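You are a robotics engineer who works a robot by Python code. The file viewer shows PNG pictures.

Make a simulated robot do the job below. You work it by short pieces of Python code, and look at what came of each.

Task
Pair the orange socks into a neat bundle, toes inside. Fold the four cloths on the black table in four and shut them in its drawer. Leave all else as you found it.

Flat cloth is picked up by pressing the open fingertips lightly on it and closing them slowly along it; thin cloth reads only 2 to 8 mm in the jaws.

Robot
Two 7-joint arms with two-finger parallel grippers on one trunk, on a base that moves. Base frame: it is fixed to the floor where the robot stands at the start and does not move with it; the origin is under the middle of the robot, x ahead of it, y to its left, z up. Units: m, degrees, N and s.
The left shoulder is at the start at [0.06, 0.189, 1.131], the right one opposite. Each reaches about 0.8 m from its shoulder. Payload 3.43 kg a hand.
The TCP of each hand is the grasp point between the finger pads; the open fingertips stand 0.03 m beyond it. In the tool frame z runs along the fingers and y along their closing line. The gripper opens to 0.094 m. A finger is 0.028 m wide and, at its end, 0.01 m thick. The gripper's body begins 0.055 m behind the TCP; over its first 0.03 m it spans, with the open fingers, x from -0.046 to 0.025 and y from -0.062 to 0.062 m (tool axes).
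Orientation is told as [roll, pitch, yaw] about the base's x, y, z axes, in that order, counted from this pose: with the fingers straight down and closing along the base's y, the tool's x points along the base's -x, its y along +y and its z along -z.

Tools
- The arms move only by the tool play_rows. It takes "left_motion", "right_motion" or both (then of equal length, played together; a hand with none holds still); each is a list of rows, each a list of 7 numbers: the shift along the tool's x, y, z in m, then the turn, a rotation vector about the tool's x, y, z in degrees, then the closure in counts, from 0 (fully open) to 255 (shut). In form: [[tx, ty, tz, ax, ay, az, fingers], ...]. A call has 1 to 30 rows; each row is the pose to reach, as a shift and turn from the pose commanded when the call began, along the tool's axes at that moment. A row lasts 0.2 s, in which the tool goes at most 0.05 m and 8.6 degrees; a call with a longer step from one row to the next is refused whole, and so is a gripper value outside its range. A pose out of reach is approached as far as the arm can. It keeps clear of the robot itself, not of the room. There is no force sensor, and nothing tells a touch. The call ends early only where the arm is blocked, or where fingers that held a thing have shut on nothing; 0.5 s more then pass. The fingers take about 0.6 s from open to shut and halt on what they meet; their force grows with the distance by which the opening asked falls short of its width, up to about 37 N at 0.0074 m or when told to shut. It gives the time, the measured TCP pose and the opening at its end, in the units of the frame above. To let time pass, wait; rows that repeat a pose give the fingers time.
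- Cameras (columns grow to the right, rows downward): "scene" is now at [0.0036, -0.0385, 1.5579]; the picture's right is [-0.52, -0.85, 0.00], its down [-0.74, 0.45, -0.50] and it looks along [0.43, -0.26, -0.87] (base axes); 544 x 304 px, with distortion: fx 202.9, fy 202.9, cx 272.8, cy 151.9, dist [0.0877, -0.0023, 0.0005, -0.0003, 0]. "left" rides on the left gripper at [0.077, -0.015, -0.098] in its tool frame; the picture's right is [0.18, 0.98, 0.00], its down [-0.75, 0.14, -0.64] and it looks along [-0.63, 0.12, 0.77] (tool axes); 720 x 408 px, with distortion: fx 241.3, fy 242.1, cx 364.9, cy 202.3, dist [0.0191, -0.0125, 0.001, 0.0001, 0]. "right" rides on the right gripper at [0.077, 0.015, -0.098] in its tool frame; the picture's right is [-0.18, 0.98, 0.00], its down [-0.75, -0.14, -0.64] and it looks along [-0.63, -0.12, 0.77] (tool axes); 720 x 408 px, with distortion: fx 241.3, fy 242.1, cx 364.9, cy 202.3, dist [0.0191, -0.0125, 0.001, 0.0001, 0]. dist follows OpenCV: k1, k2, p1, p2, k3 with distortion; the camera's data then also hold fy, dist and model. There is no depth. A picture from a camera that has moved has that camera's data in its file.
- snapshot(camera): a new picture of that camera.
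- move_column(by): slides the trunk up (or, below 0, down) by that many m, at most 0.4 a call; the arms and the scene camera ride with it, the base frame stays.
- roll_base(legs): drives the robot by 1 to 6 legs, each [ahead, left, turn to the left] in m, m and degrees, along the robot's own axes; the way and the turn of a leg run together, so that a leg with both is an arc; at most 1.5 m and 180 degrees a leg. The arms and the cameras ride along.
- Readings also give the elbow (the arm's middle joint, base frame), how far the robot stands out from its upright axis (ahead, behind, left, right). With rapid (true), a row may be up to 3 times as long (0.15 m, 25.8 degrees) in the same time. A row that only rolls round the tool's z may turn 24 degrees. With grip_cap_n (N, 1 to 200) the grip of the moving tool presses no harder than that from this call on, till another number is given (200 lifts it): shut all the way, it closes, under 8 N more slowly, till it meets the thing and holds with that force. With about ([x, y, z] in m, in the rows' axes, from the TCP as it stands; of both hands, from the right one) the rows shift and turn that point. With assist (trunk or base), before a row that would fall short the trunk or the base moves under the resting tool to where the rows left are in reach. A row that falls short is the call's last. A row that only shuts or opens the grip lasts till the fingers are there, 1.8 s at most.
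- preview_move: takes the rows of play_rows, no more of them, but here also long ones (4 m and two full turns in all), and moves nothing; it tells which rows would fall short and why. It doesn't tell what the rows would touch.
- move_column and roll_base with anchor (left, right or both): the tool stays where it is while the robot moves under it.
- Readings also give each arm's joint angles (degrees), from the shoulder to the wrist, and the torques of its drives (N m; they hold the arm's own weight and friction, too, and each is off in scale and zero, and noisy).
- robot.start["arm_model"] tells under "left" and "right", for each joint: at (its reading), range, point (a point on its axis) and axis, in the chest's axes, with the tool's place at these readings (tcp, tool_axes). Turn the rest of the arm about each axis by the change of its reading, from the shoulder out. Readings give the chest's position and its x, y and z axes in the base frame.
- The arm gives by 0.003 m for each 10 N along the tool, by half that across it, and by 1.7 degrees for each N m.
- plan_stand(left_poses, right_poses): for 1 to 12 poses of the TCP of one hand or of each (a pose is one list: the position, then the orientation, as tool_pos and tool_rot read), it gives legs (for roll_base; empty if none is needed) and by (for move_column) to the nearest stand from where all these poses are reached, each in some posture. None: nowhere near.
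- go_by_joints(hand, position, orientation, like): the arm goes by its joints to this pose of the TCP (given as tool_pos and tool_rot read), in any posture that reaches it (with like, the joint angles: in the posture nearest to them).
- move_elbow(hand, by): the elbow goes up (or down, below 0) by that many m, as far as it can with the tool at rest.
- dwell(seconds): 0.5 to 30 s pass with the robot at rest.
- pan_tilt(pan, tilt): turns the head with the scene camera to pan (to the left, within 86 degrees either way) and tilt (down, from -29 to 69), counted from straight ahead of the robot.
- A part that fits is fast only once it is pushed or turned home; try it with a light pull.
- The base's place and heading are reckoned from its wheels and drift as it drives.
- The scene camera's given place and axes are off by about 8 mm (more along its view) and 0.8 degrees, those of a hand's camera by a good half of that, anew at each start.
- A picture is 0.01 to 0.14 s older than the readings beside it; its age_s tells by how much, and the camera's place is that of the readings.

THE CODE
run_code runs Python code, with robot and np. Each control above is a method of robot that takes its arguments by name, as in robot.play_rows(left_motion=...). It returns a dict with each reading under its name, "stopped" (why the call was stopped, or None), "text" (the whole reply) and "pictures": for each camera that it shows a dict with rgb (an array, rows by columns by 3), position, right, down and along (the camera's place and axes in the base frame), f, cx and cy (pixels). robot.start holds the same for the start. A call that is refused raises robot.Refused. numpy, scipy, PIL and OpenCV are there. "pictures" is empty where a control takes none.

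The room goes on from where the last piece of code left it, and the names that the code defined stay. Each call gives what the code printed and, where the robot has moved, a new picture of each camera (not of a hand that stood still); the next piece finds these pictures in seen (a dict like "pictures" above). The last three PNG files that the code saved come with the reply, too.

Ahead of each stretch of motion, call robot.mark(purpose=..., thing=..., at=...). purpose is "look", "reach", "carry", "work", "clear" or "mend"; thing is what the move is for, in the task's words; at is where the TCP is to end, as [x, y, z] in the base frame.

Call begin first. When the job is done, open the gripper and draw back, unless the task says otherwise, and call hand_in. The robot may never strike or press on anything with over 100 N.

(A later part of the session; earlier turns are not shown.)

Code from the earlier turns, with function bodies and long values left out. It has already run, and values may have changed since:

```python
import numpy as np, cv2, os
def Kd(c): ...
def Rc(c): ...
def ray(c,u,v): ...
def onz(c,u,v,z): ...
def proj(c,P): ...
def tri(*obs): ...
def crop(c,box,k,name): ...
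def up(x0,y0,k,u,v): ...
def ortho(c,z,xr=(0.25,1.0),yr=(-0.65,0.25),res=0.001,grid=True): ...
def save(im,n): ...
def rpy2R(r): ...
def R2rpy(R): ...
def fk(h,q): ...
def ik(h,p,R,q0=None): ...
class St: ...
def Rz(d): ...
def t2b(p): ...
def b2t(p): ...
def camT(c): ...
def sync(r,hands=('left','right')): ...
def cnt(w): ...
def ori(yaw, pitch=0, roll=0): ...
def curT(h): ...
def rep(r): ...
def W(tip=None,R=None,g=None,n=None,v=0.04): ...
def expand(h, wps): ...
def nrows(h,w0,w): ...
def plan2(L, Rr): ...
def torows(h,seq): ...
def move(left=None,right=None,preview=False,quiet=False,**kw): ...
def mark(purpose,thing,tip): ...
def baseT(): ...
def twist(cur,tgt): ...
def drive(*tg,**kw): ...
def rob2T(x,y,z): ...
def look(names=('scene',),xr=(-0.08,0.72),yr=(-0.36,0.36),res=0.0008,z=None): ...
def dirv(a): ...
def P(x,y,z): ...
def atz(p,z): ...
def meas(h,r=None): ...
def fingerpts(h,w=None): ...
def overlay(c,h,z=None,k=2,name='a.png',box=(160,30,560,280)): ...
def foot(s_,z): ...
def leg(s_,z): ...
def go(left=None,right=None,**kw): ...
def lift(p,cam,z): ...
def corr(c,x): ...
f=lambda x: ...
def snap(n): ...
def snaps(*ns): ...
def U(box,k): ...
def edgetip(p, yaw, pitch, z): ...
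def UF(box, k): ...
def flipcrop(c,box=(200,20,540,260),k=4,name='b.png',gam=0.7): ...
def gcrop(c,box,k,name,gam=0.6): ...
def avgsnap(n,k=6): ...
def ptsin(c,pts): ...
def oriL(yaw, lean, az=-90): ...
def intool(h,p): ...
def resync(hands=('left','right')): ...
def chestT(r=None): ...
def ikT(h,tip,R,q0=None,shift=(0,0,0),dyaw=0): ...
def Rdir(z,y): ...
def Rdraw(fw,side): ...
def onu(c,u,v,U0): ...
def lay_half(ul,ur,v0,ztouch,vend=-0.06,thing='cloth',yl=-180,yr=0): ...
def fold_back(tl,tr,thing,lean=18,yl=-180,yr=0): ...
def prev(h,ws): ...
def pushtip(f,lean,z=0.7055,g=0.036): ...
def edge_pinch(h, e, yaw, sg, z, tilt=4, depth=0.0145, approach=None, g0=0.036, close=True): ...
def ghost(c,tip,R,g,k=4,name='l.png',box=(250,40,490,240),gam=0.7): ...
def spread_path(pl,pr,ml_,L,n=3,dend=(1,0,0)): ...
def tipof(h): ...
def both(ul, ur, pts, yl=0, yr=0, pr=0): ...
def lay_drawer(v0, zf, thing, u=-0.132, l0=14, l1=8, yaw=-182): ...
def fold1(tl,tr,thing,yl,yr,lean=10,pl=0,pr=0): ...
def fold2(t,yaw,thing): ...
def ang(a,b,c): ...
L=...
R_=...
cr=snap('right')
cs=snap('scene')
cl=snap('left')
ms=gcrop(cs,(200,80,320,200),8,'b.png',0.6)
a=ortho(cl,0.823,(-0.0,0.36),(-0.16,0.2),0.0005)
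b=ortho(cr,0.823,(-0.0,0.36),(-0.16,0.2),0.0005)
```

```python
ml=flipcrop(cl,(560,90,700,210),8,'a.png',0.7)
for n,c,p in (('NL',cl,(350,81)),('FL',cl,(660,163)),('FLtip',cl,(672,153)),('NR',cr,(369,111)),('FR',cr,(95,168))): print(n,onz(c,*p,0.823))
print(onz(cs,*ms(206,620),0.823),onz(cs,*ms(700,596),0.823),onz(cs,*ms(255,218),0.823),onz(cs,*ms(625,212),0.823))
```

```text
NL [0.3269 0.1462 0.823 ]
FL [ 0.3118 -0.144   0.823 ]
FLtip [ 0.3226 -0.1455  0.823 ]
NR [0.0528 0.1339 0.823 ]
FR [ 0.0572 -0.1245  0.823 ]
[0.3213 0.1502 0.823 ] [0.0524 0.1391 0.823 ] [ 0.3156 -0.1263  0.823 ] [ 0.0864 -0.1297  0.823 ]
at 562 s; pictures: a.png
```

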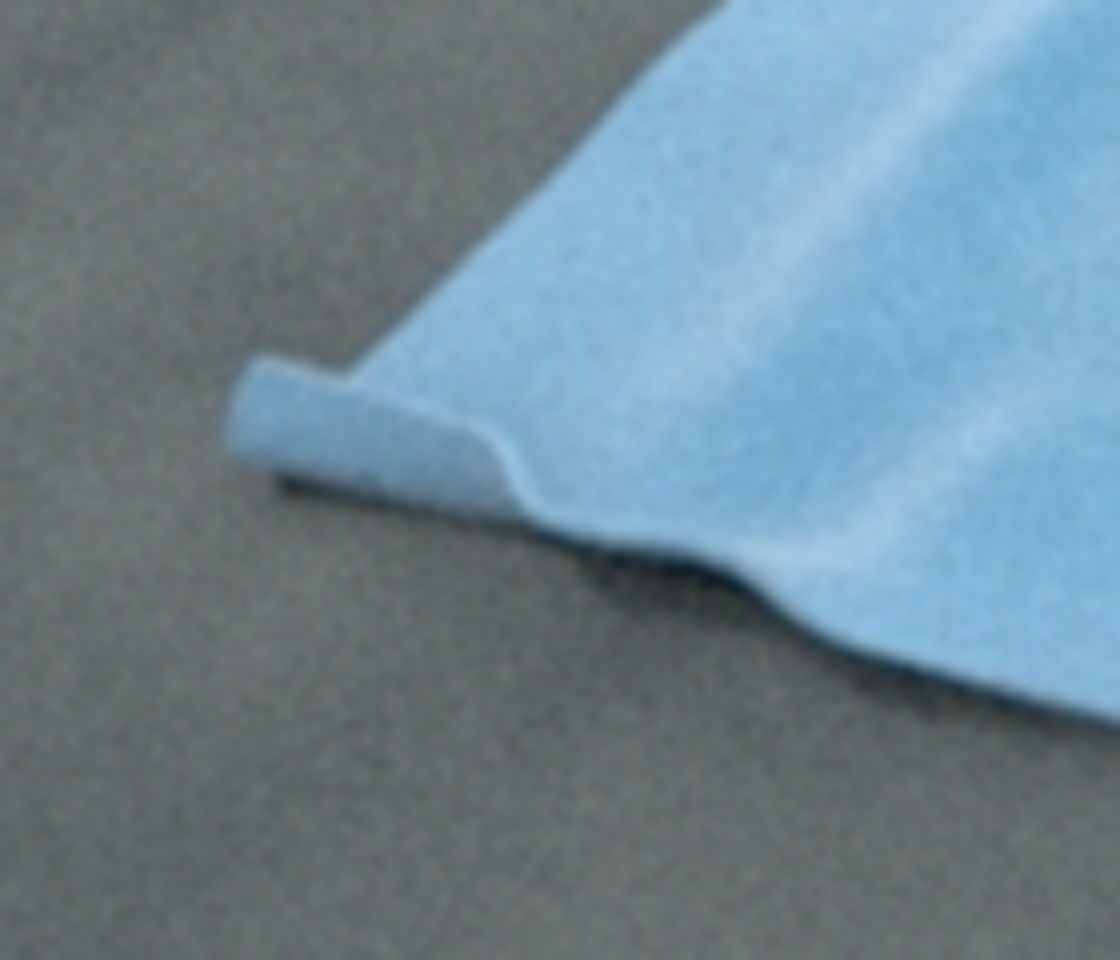

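```python
L=edge_pinch('left',P(0.309,0.1457,0),-177.5,1,0.8225,tilt=4,approach=[W(P(0.309,0.1325,0.845),ori(-177.5,0,4),v=0.025)])
R_=edge_pinch('right',P(0.069,0.135,0),2.5,-1,0.822,tilt=4,approach=[W(P(0.069,0.122,0.845),ori(2.5,0,-4),v=0.025)])
print([w['tip'] for w in L],[w['tip'] for w in R_])
mark('reach','blue cloth',R_[-1]['tip'])
r=go(left=L,right=R_)
cr=snap('right'); cs=snap('scene'); cl=snap('left')
a=cv2.resize(cl['rgb'][60:260,240:500][::-1,::-1],None,fx=3,fy=3,interpolation=cv2.INTER_CUBIC); b=cv2.resize(cr['rgb'][60:260,240:500][::-1,::-1],None,fx=3,fy=3,interpolation=cv2.INTER_CUBIC)
save(np.hstack([a,b]),'a.png')
```

```text
[array([0.309 , 0.1325, 0.845 ]), array([0.3096, 0.1312, 0.8225]), array([0.3101, 0.1202, 0.8225]), array([0.3104, 0.1142, 0.8225])] [array([0.069, 0.122, 0.845]), array([0.0696, 0.1205, 0.822 ]), array([0.0701, 0.1095, 0.822 ]), array([0.0704, 0.1035, 0.822 ])]
left tip [0.3109 0.1152 0.8244] rpyT [   4.     0.2 -177.4] open 0.0067 err [0.5 1.  1.9] 0.2 q [-0.9, 37.7, 33.7, 96.4, -3.4, 8.1, -82.6]
right tip [0.0702 0.1025 0.8227] rpyT [-4.2  0.2  2.2] open 0.0 err [-0.  -1.   0.7] 0.4 q [-20.1, 47.4, 20.9, 95.0, -6.4, 12.7, -66.4]
t 565.3 chest z 1.1733
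at 565 s; pictures: scene, right, left, a.png
```

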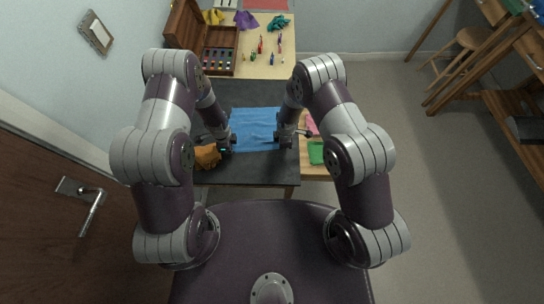

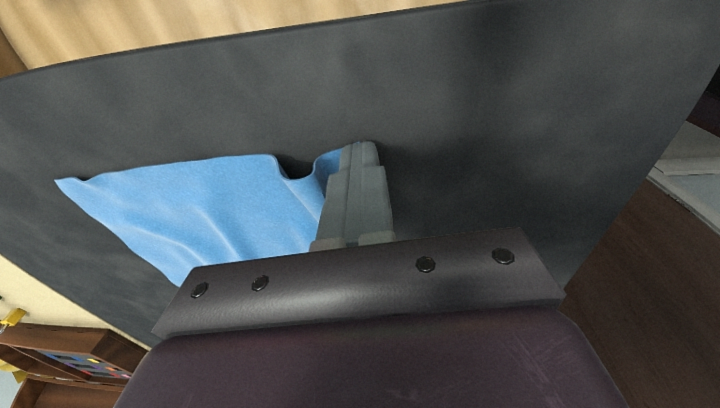

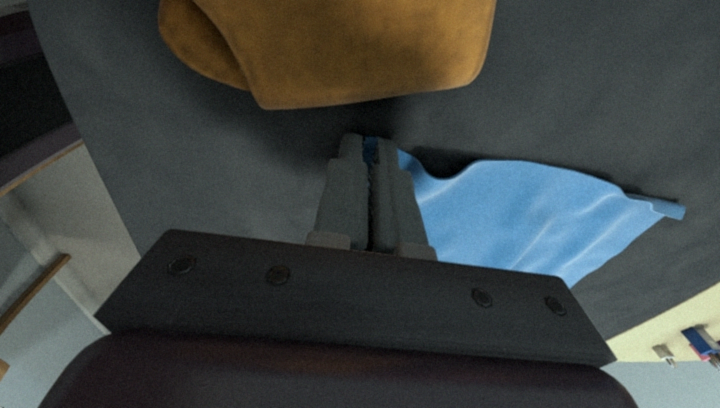

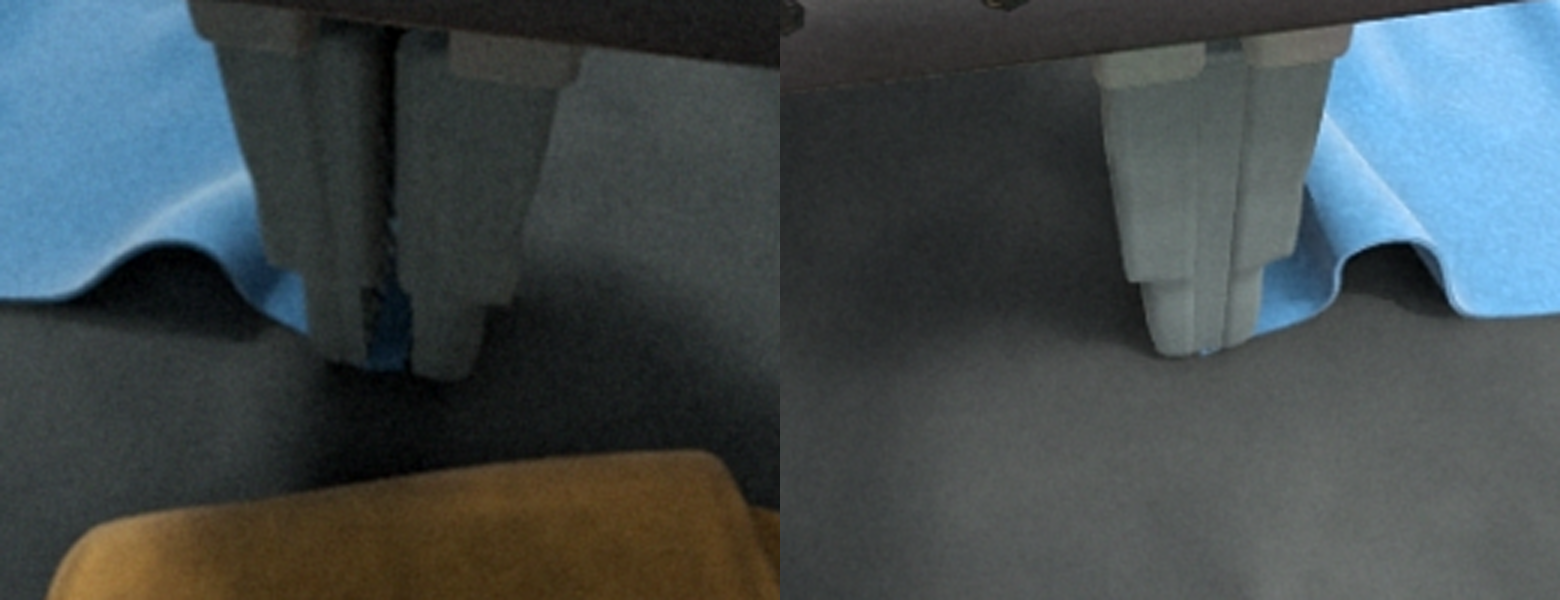

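```python
mark('mend','blue cloth',P(0.07,0.10,0.822))
r=go(right=[W(P(0.070,0.104,0.835),n=1),W(P(0.070,0.108,0.848),ori(2.5,0,-1),g=0.036,n=3)])
cr=snap('right')
mr=flipcrop(cr,(240,60,500,260),4,'a.png',0.8)
save(ortho(cr,0.823,(0.0,0.16),(0.0,0.18),0.0002),'b.png')
```

```text
left tip [0.311  0.1151 0.8244] rpyT [   4.     0.2 -177.4] open 0.0067 err [0.5 0.8 1.9] 0.2 q [-0.9, 37.7, 33.7, 96.4, -3.5, 8.1, -82.5]
right tip [0.0701 0.1066 0.848 ] rpyT [-1.4  0.1  2.1] open 0.0358 err [ 0.1 -1.1  0. ] 0.6 q [-19.8, 44.6, 19.0, 96.3, -1.6, 18.7, -71.5]
t 566.5 chest z 1.1733
at 566 s; pictures: scene, right, a.png, b.png
```

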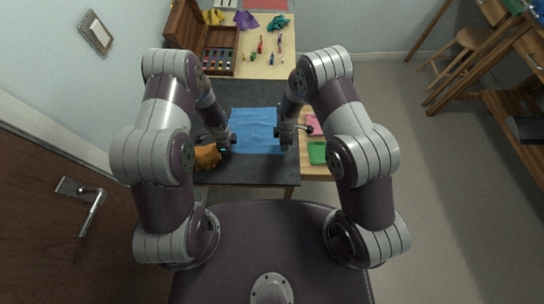

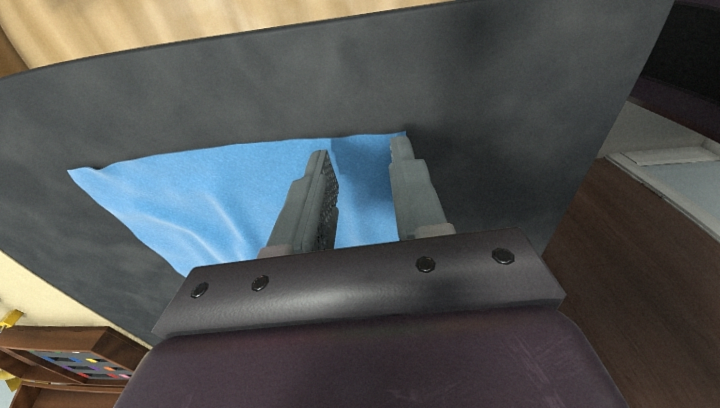

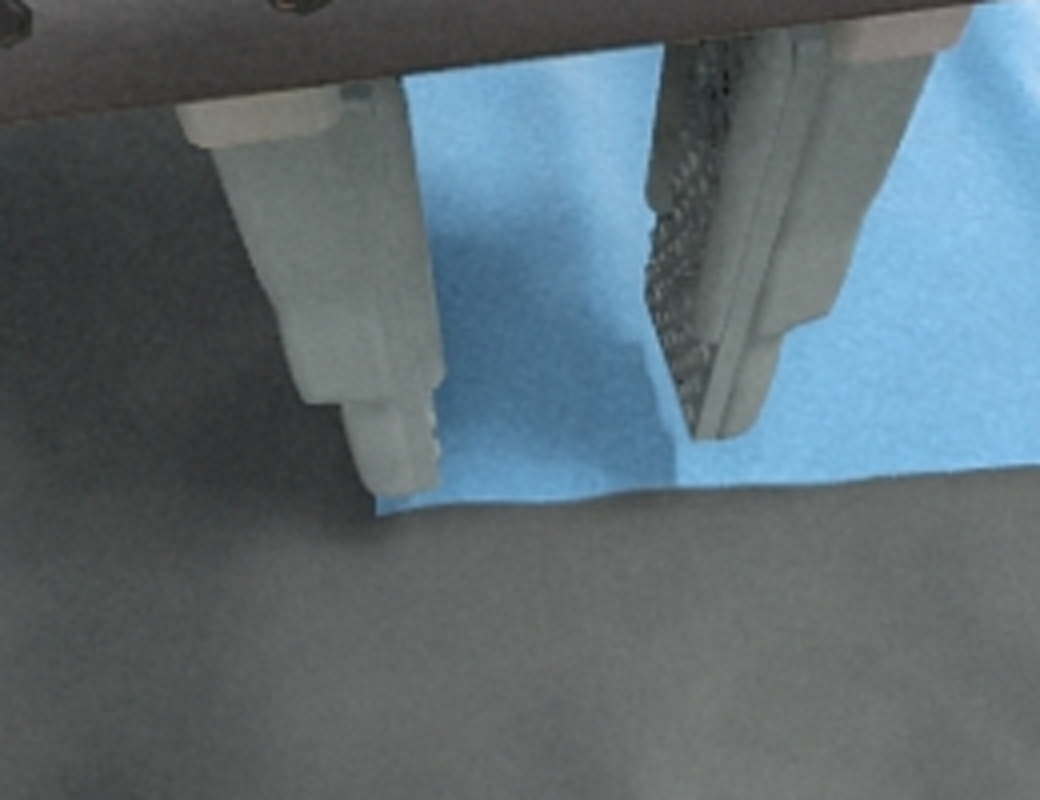

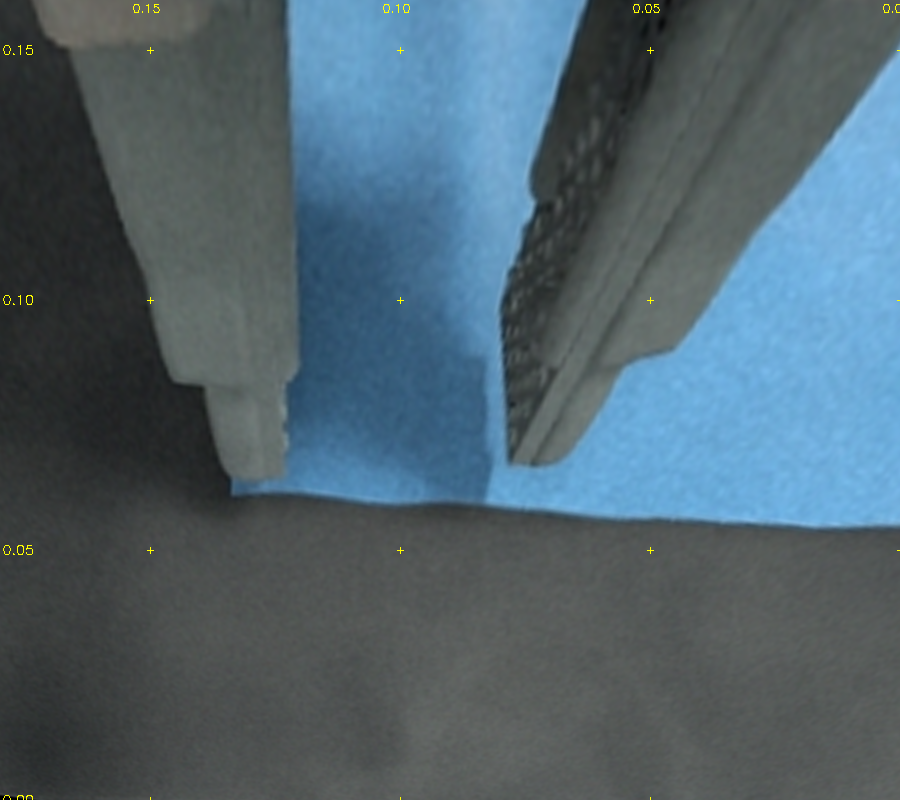

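```python
R_=edge_pinch('right',P(0.076,0.134,0),2.5,-1,0.8198,tilt=2,approach=[W(P(0.076,0.119,0.833),ori(2.5,0,-2),v=0.02)])
r=go(right=R_)
cr=snap('right')
mr=flipcrop(cr,(240,60,500,260),4,'a.png',0.8)
```

```text
left tip [0.3111 0.1152 0.8245] rpyT [   4.1    0.2 -177.4] open 0.0064 err [0.6 1.  2. ] 0.2 q [-0.9, 37.8, 33.7, 96.3, -3.4, 8.2, -82.6]
right tip [0.077  0.1011 0.8225] rpyT [-2.3  0.1  2.1] open 0.0022 err [-0.3 -1.2  2.7] 0.5 q [-20.6, 49.0, 19.7, 92.8, -2.9, 16.4, -69.4]
t 568.4 chest z 1.1733
at 568 s; pictures: scene, right, a.png
```

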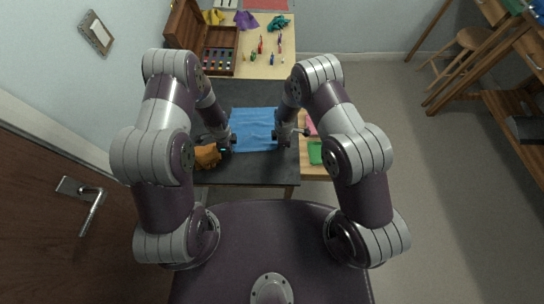

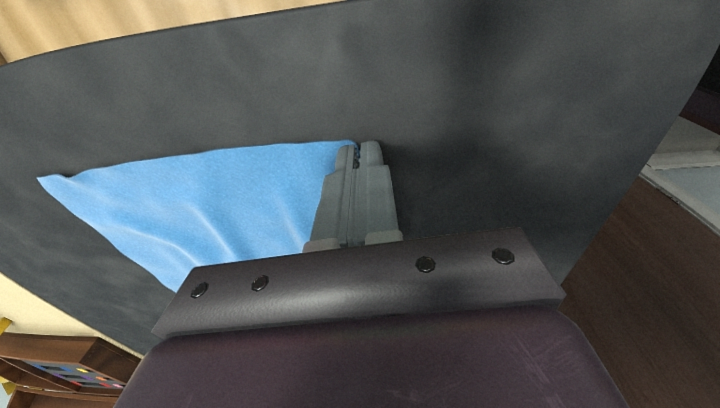

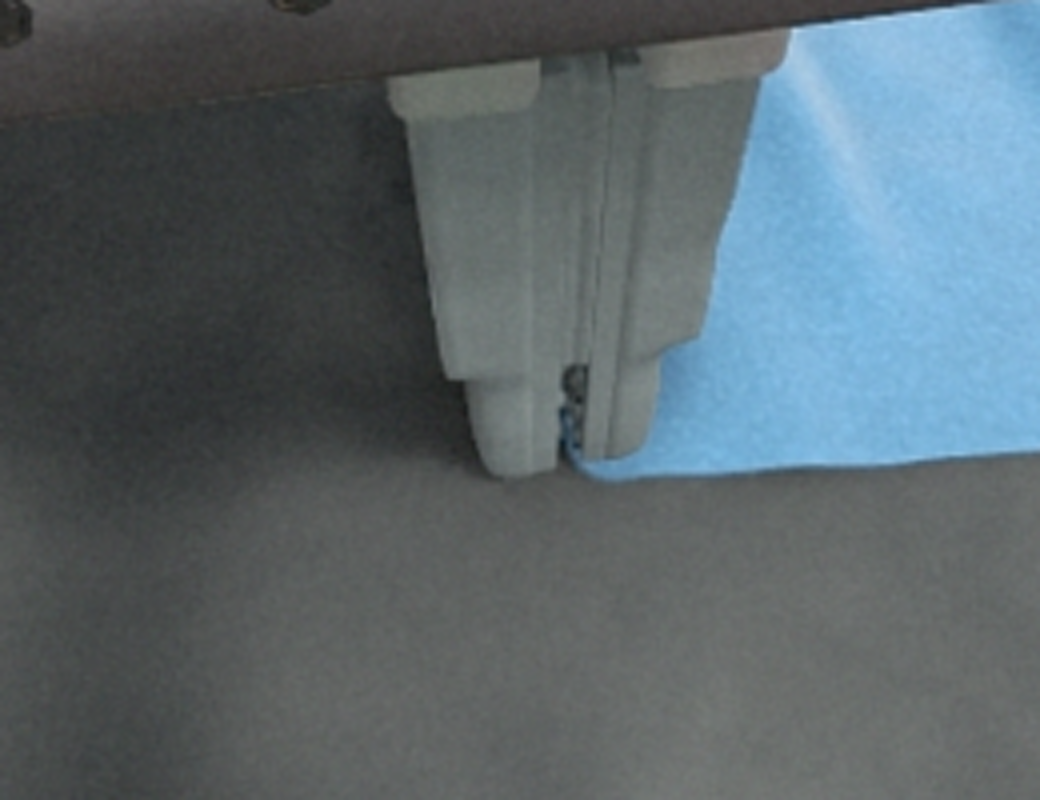

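```python
mark('work','blue cloth',P(0.062,0.222,0.84))
r=go(left=[W(P(0.307,0.128,0.835),v=0.012),W(P(0.298,0.18,0.838),ori(-179,0,4),v=0.018),W(P(0.296,0.24,0.84),ori(-180,0,4),v=0.018)],
     right=[W(P(0.073,0.105,0.835),v=0.012),W(P(0.064,0.16,0.838),ori(1,0,-3),v=0.018),W(P(0.062,0.223,0.84),ori(0,0,-4),v=0.018)])
cr=snap('right'); cs=snap('scene'); cl=snap('left')
ms=gcrop(cs,(200,80,320,200),8,'b.png',0.6)
a=ortho(cl,0.823,(-0.0,0.36),(-0.08,0.28),0.0005); b=ortho(cr,0.823,(-0.0,0.36),(-0.08,0.28),0.0005)
save(np.hstack([a,b]),'a.png')
```

```text
left tip [0.2966 0.2409 0.8405] rpyT [  3.9   0.3 180. ] open 0.002 err [0.5 0.8 0.5] 0.3 q [-5.2, 0.7, 74.0, 99.4, -19.6, 2.2, -64.5]
right tip [0.0621 0.2216 0.8404] rpyT [-3.8 -0.2 -0. ] open 0.0022 err [ 0.  -1.5  0.4] 0.3 q [-26.5, 17.8, 54.5, 100.9, -25.6, 3.5, -38.6]
t 570.9 chest z 1.1733
at 571 s; pictures: scene, right, left, b.png, a.png
```

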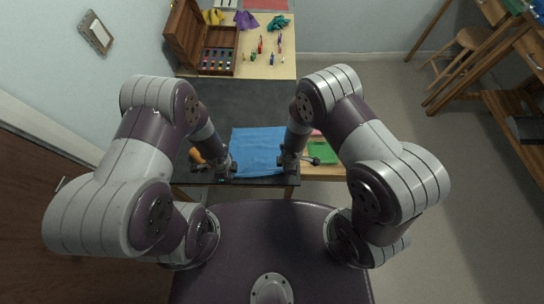

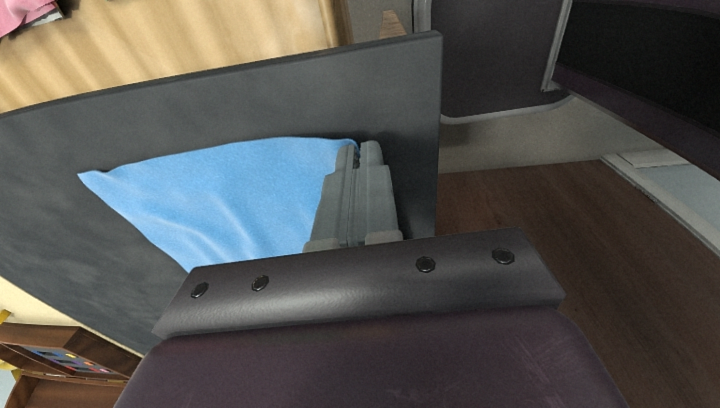

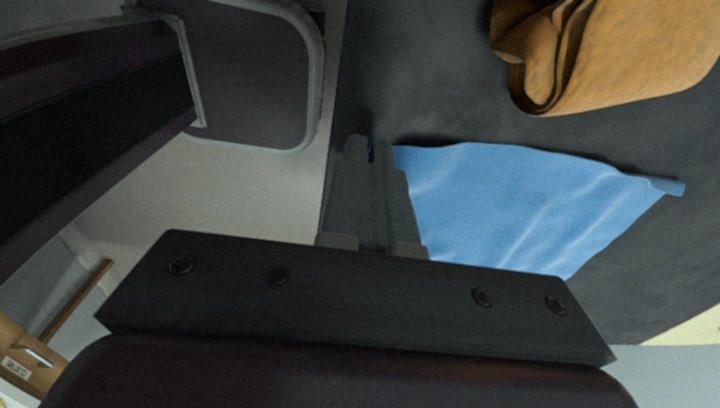

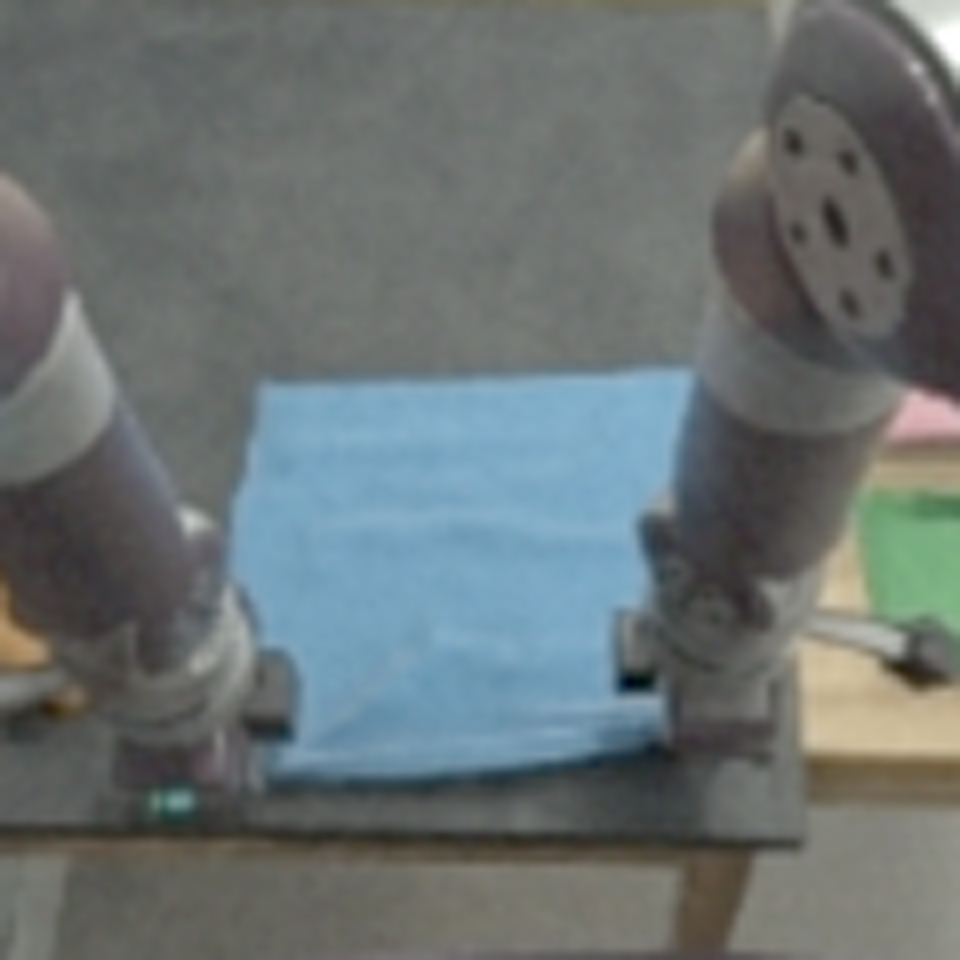

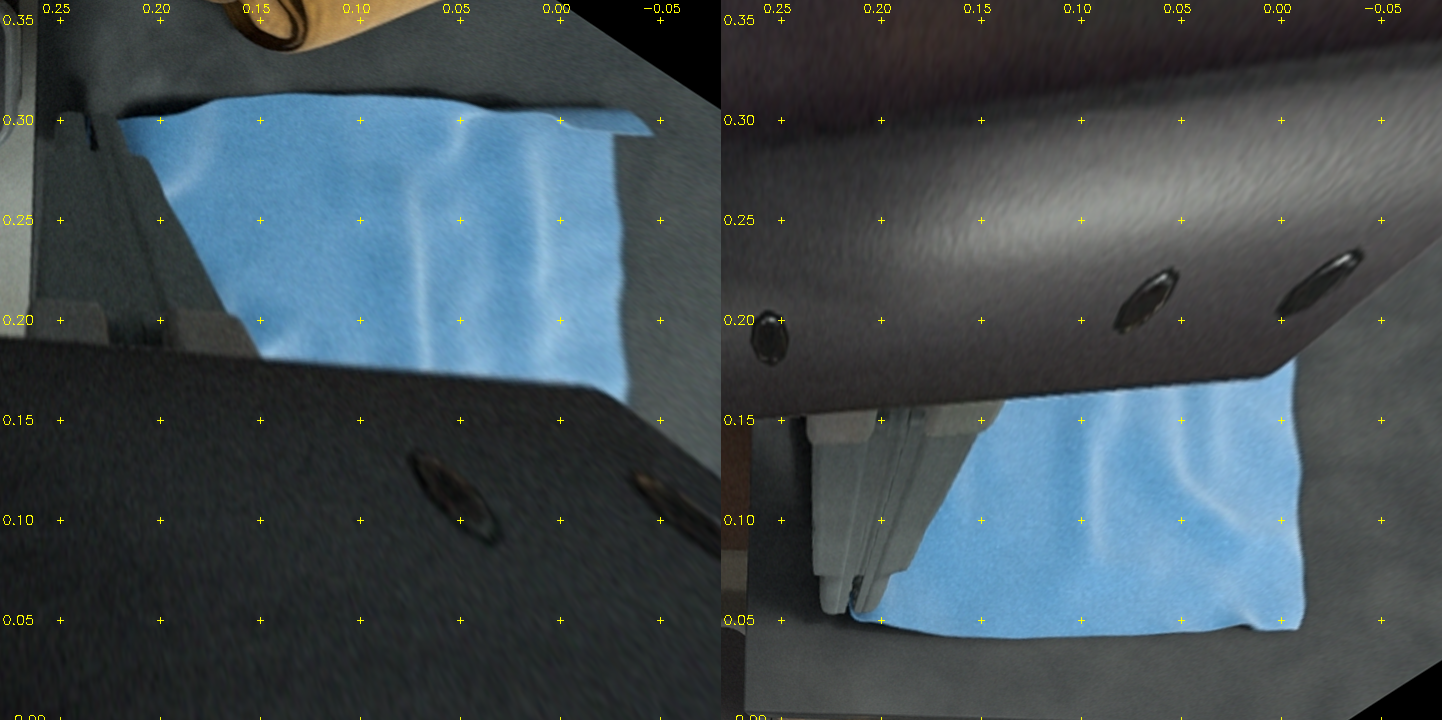

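```python
print(onz(cs,*ms(260,380),0.823),onz(cs,*ms(690,368),0.823))
r=fold1(P(0.296,0.008,0.834),P(0.061,0.02,0.834),'blue cloth',-180,0,lean=-11)
cr=snap('right'); cs=snap('scene'); cl=snap('left')
ms=gcrop(cs,(200,80,320,200),8,'b.png',0.6)
a=ortho(cl,0.823,(-0.0,0.36),(-0.08,0.2),0.0004); b=ortho(cr,0.823,(-0.0,0.36),(-0.08,0.2),0.0004)
save(np.hstack([a,b]),'a.png')
```

```text
[ 0.3041 -0.0058  0.823 ] [ 0.0511 -0.012   0.823 ]
left tip [0.2964 0.0214 0.8681] rpyT [ -11.     0.4 -180. ] open 0.002 err [ 0.2 -0.5  0.1] 0.4 q [-2.1, 57.8, 13.1, 66.9, 0.2, 53.1, -87.4]
right tip [0.0603 0.0303 0.8683] rpyT [10.6  0.2 -0.3] open 0.0022 err [-0.7 -1.7  0.4] 0.5 q [-14.2, 64.0, 1.8, 71.5, 3.0, 52.8, -78.1]
t 574.4 chest z 1.1735
at 575 s; pictures: scene, right, left, b.png, a.png
```

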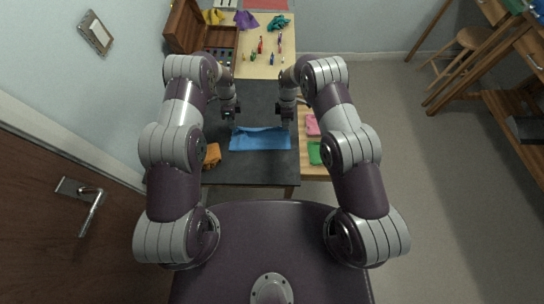

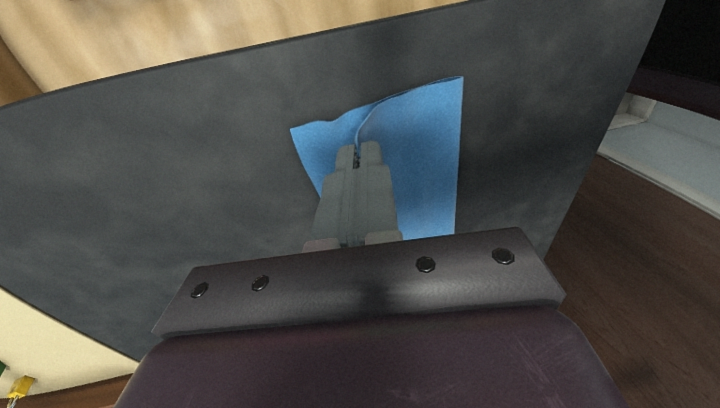

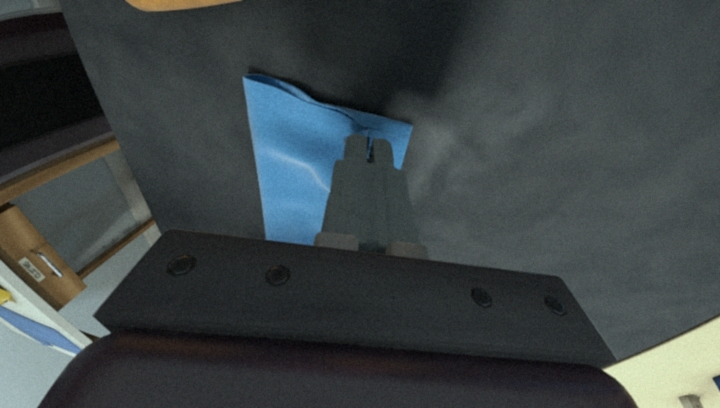

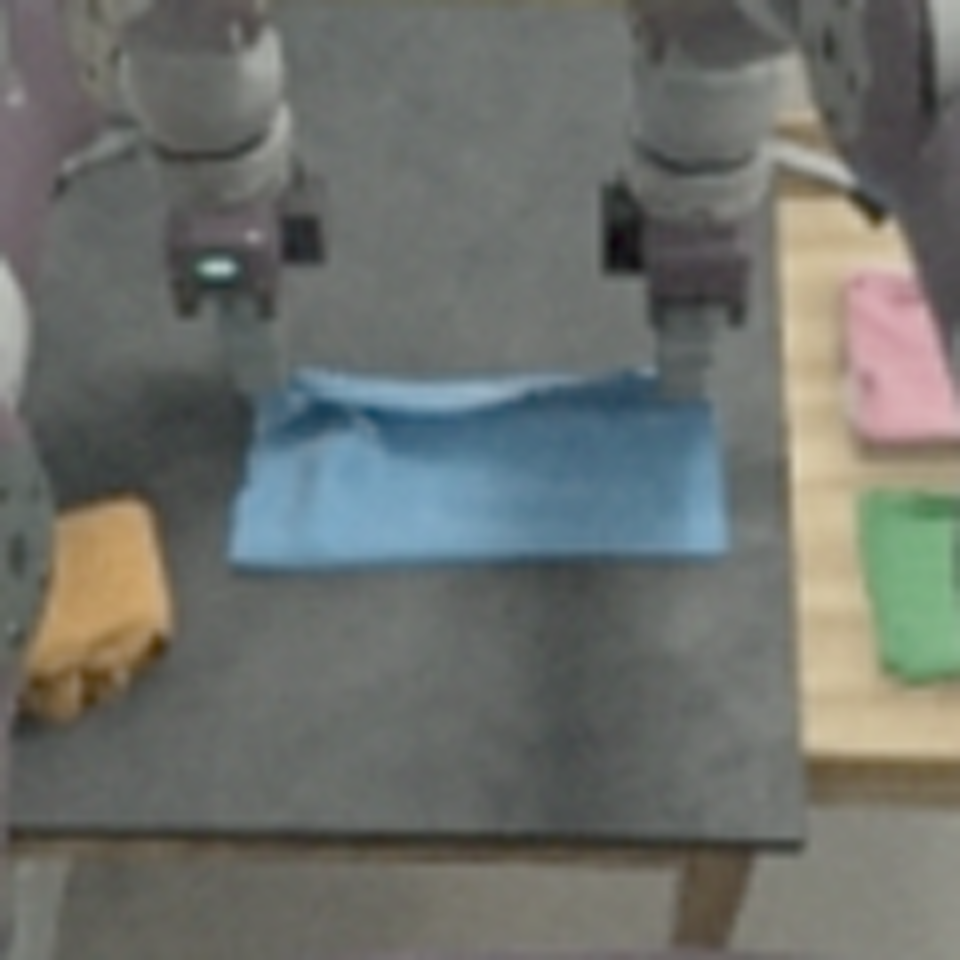

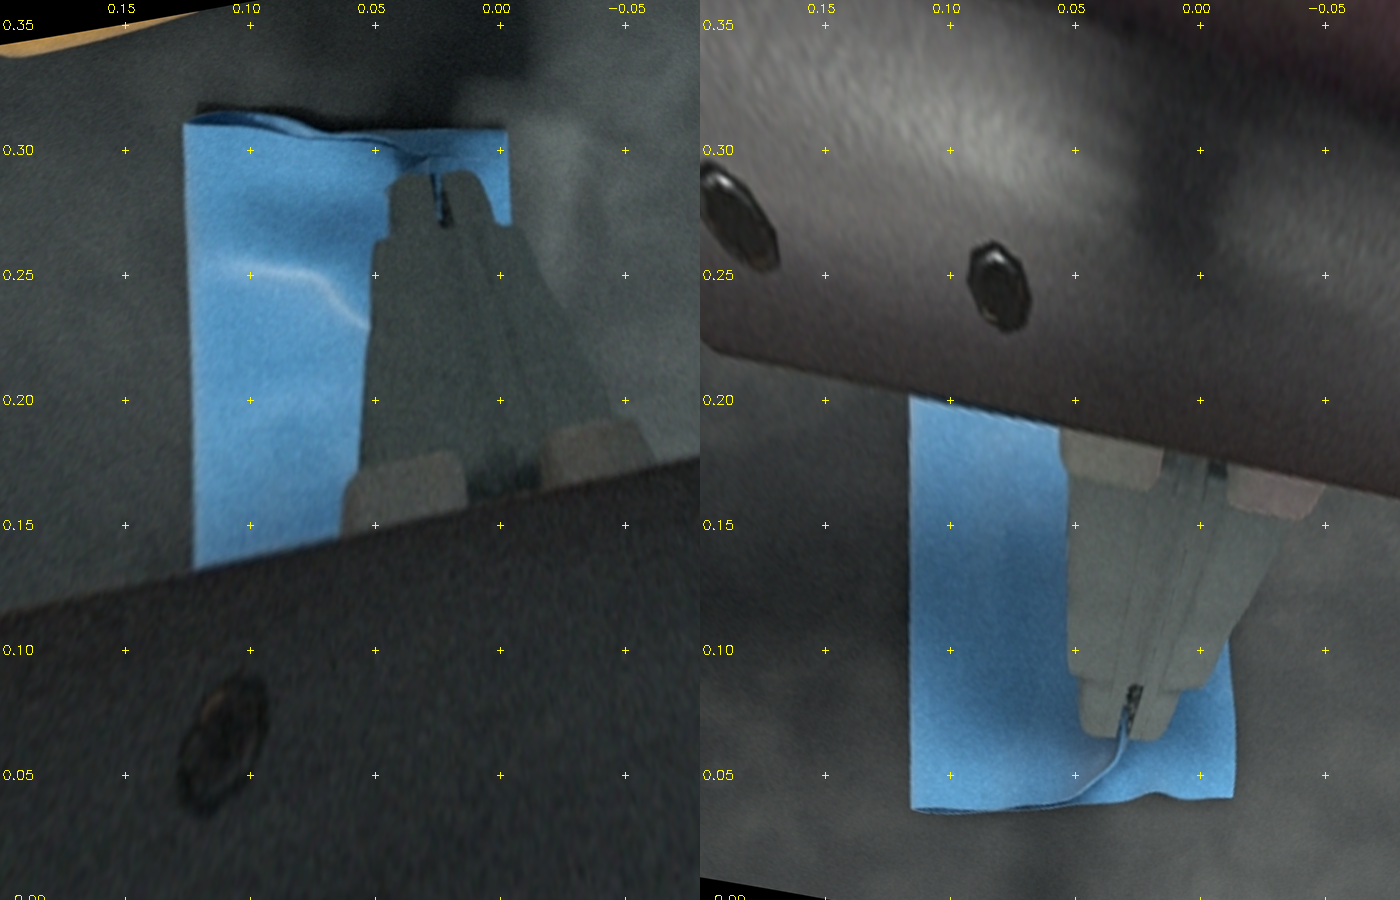

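```python
mark('work','blue cloth',P(0.058,0.007,0.834))
L=[W(P(0.296,0.005,0.834),ori(-180,0,-8),v=0.012),W(P(0.297,-0.006,0.833),ori(-180,0,-6),g=0.026,n=3),W(P(0.299,-0.026,0.833),ori(-180,0,-1),v=0.012)]
R_=[W(P(0.058,0.007,0.834),ori(0,0,8),v=0.012),W(P(0.057,-0.004,0.833),ori(0,0,6),g=0.026,n=3),W(P(0.055,-0.03,0.832),ori(0,0,1),v=0.012)]
r=go(left=L,right=R_,quiet=True)
mark('clear','blue cloth',P(0.03,0.03,0.89))
r=go(left=[W(P(0.305,-0.025,0.865),ori(-180),v=0.02),W(P(0.36,0.03,0.95),ori(-175),v=0.04)],
     right=[W(P(0.052,-0.028,0.862),ori(-5),v=0.02),W(P(0.035,0.03,0.90),ori(-60),g=0.036,v=0.04)])
cr=snap('right'); cs=snap('scene'); cl=snap('left')
ms=gcrop(cs,(200,80,320,200),8,'b.png',0.6)
a=ortho(cl,0.825,(-0.0,0.36),(-0.08,0.2),0.0004); b=ortho(cr,0.825,(-0.0,0.36),(-0.08,0.2),0.0004)
save(np.hstack([a,b]),'a.png')
```

```text
left tip [0.3599 0.0301 0.9513] rpyT [   0.2    0.2 -175.4] open 0.0258 err [-0.2  0.2  1.3] 0.5 q [5.7, 36.7, 17.8, 83.4, -0.3, 41.8, -90.3]
right tip [0.0348 0.0292 0.9007] rpyT [  0.   -0.4 -60.2] open 0.0364 err [-0.4 -0.6  0.7] 0.4 q [-12.2, 49.5, 8.1, 85.7, 0.2, 36.3, -18.4]
t 579.2 chest z 1.1734
at 579 s; pictures: scene, right, left, b.png, a.png
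```

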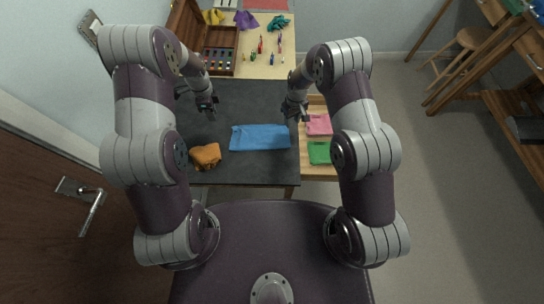

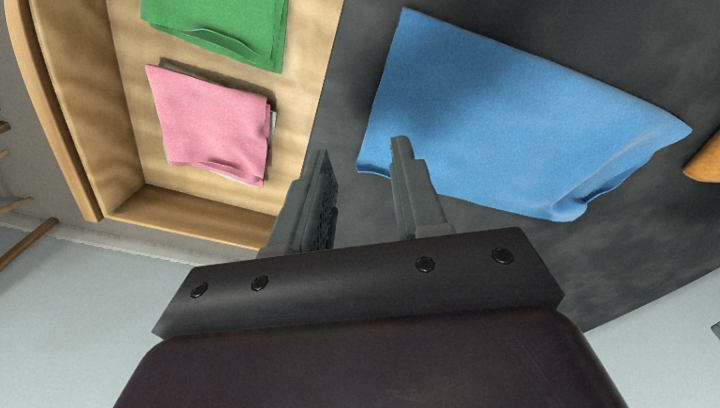

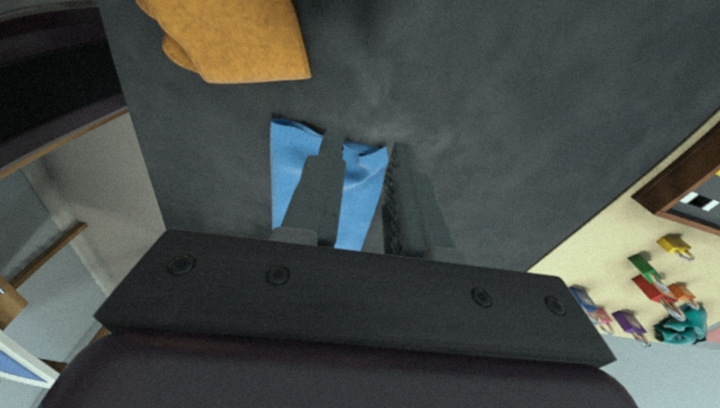

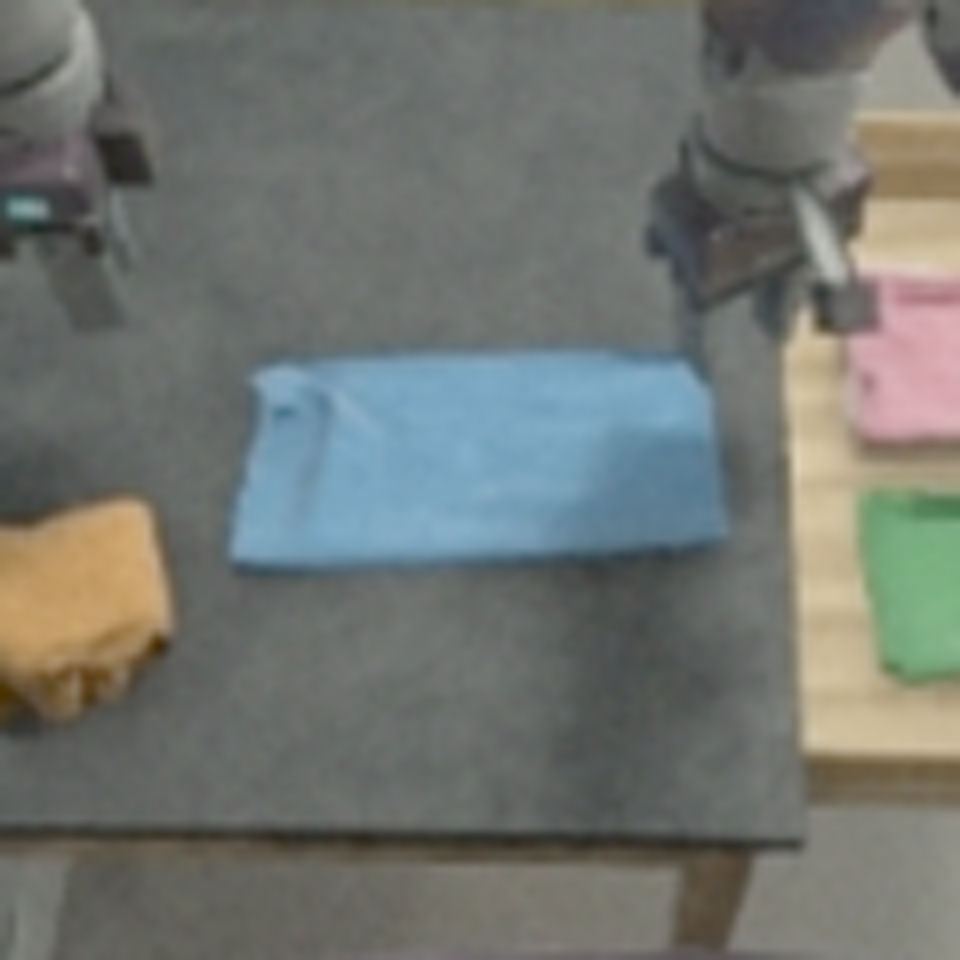

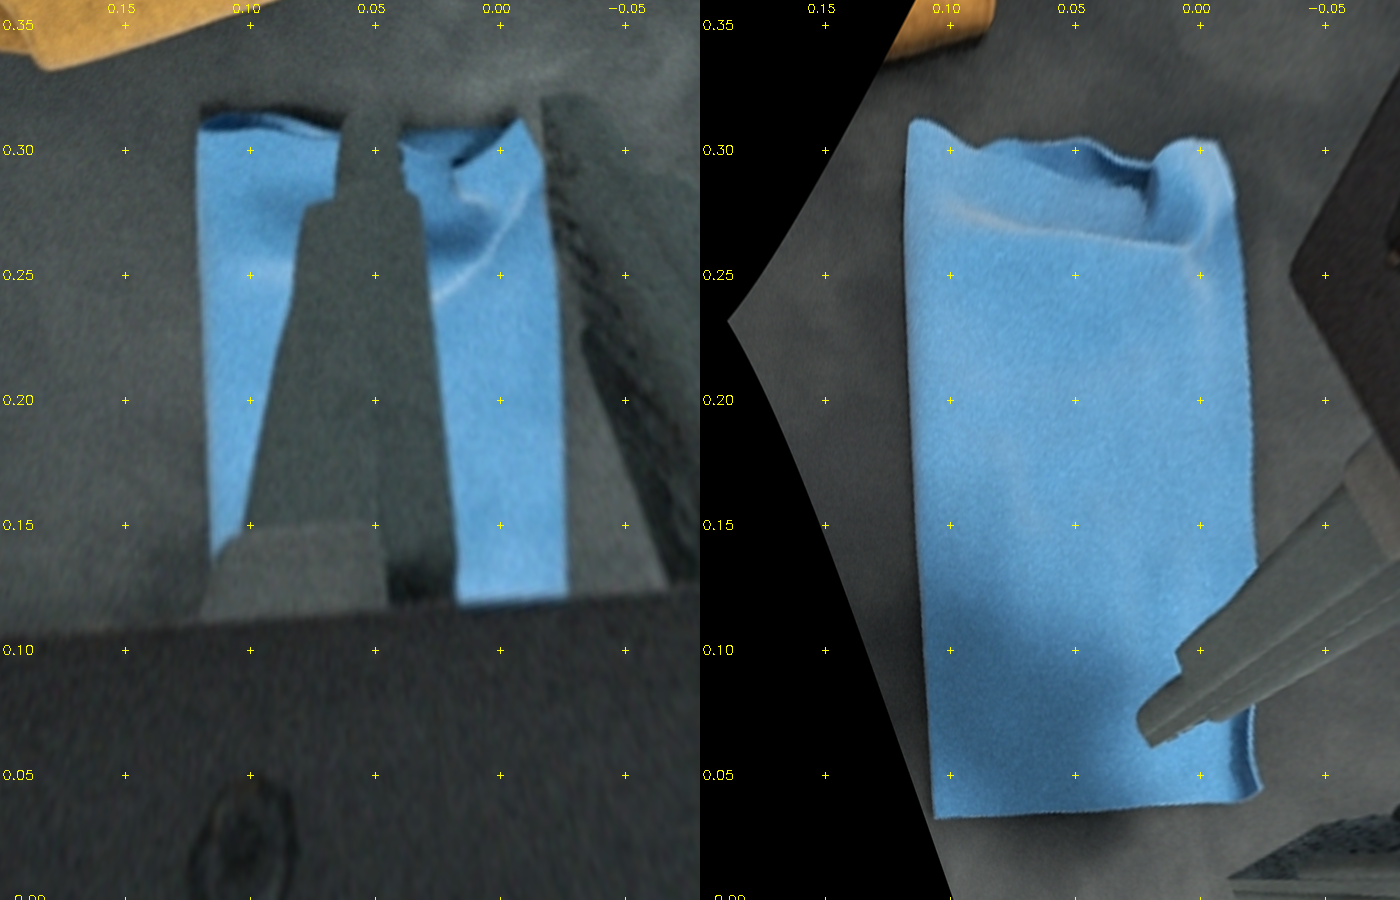

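```python
flipcrop(cl,(250,95,410,215),7,'a.png',0.7)
gcrop(cr,(520,100,710,235),6,'b.png',0.8)
for n,c,p in (('R fold',cr,(403,7)),('R loose',cr,(356,165)),('L fold',cr,(692,130)),('L loose',cr,(578,216)),('L fold(l)',cl,(271,118)),('L loose(l)',cl,(386,147))): print(n,onz(c,*p,0.825))
print([onz(cs,*ms(*p),0.825) for p in ((230,565),(728,540),(252,376),(700,365))])
```

```text
R fold [0.033  0.1063 0.825 ]
R loose [ 0.0406 -0.0178  0.825 ]
L fold [0.3114 0.1158 0.825 ]
L loose [0.3033 0.0017 0.825 ]
L fold(l) [0.312  0.1206 0.825 ]
L loose(l) [ 0.312 -0.009  0.825]
[array([0.311 , 0.1177, 0.825 ]), array([0.0353, 0.1053, 0.825 ]), array([ 0.3085, -0.0075,  0.825 ]), array([ 0.0453, -0.0129,  0.825 ])]
at 579 s; pictures: a.png, b.png
```

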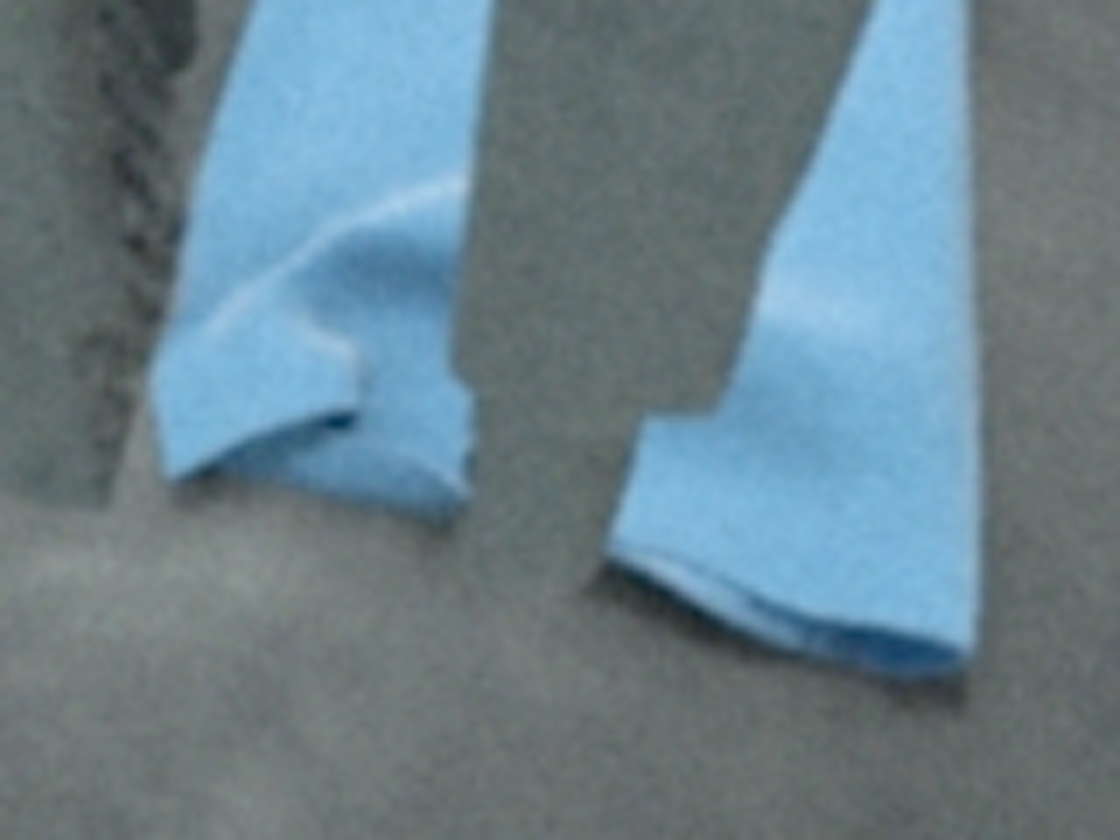

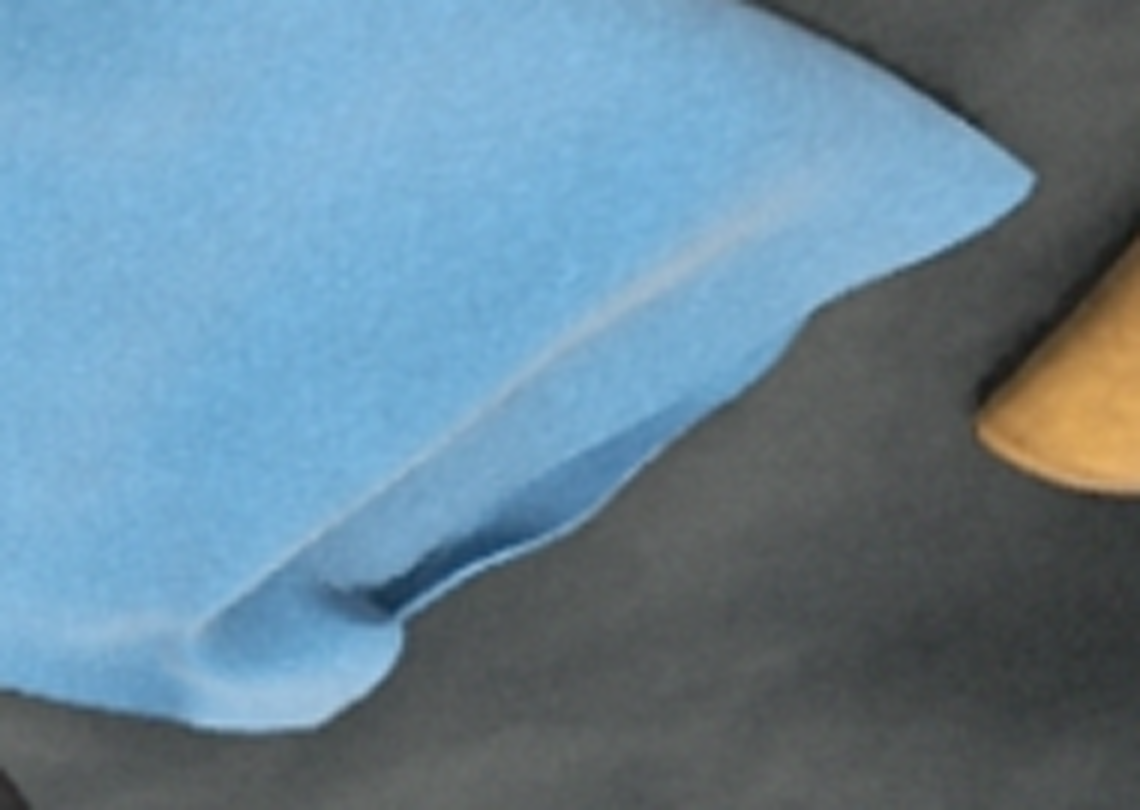

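```python
R_=edge_pinch('right',P(0.0365,0.039,0),-87,1,0.821,tilt=3,approach=[W(P(0.050,0.04,0.845),ori(-87,0,3),v=0.025)])
mark('reach','blue cloth',R_[-1]['tip'])
r=go(right=R_)
cr=snap('right')
mr=flipcrop(cr,(240,60,500,260),4,'a.png',0.8)
```

```text
left tip [0.3594 0.0303 0.9505] rpyT [   0.1    0.2 -174.9] open 0.0258 err [-0.7  0.4  0.5] 0.2 q [5.7, 36.7, 17.8, 83.4, -0.3, 41.8, -89.8]
right tip [0.0671 0.0384 0.8231] rpyT [  2.9  -0.1 -87.4] open 0.0028 err [-0.8 -2.2  2.1] 0.4 q [-15.0, 59.0, 11.0, 80.5, 5.7, 28.8, 6.8]
t 581.9 chest z 1.1734
at 582 s; pictures: scene, right, a.png
```

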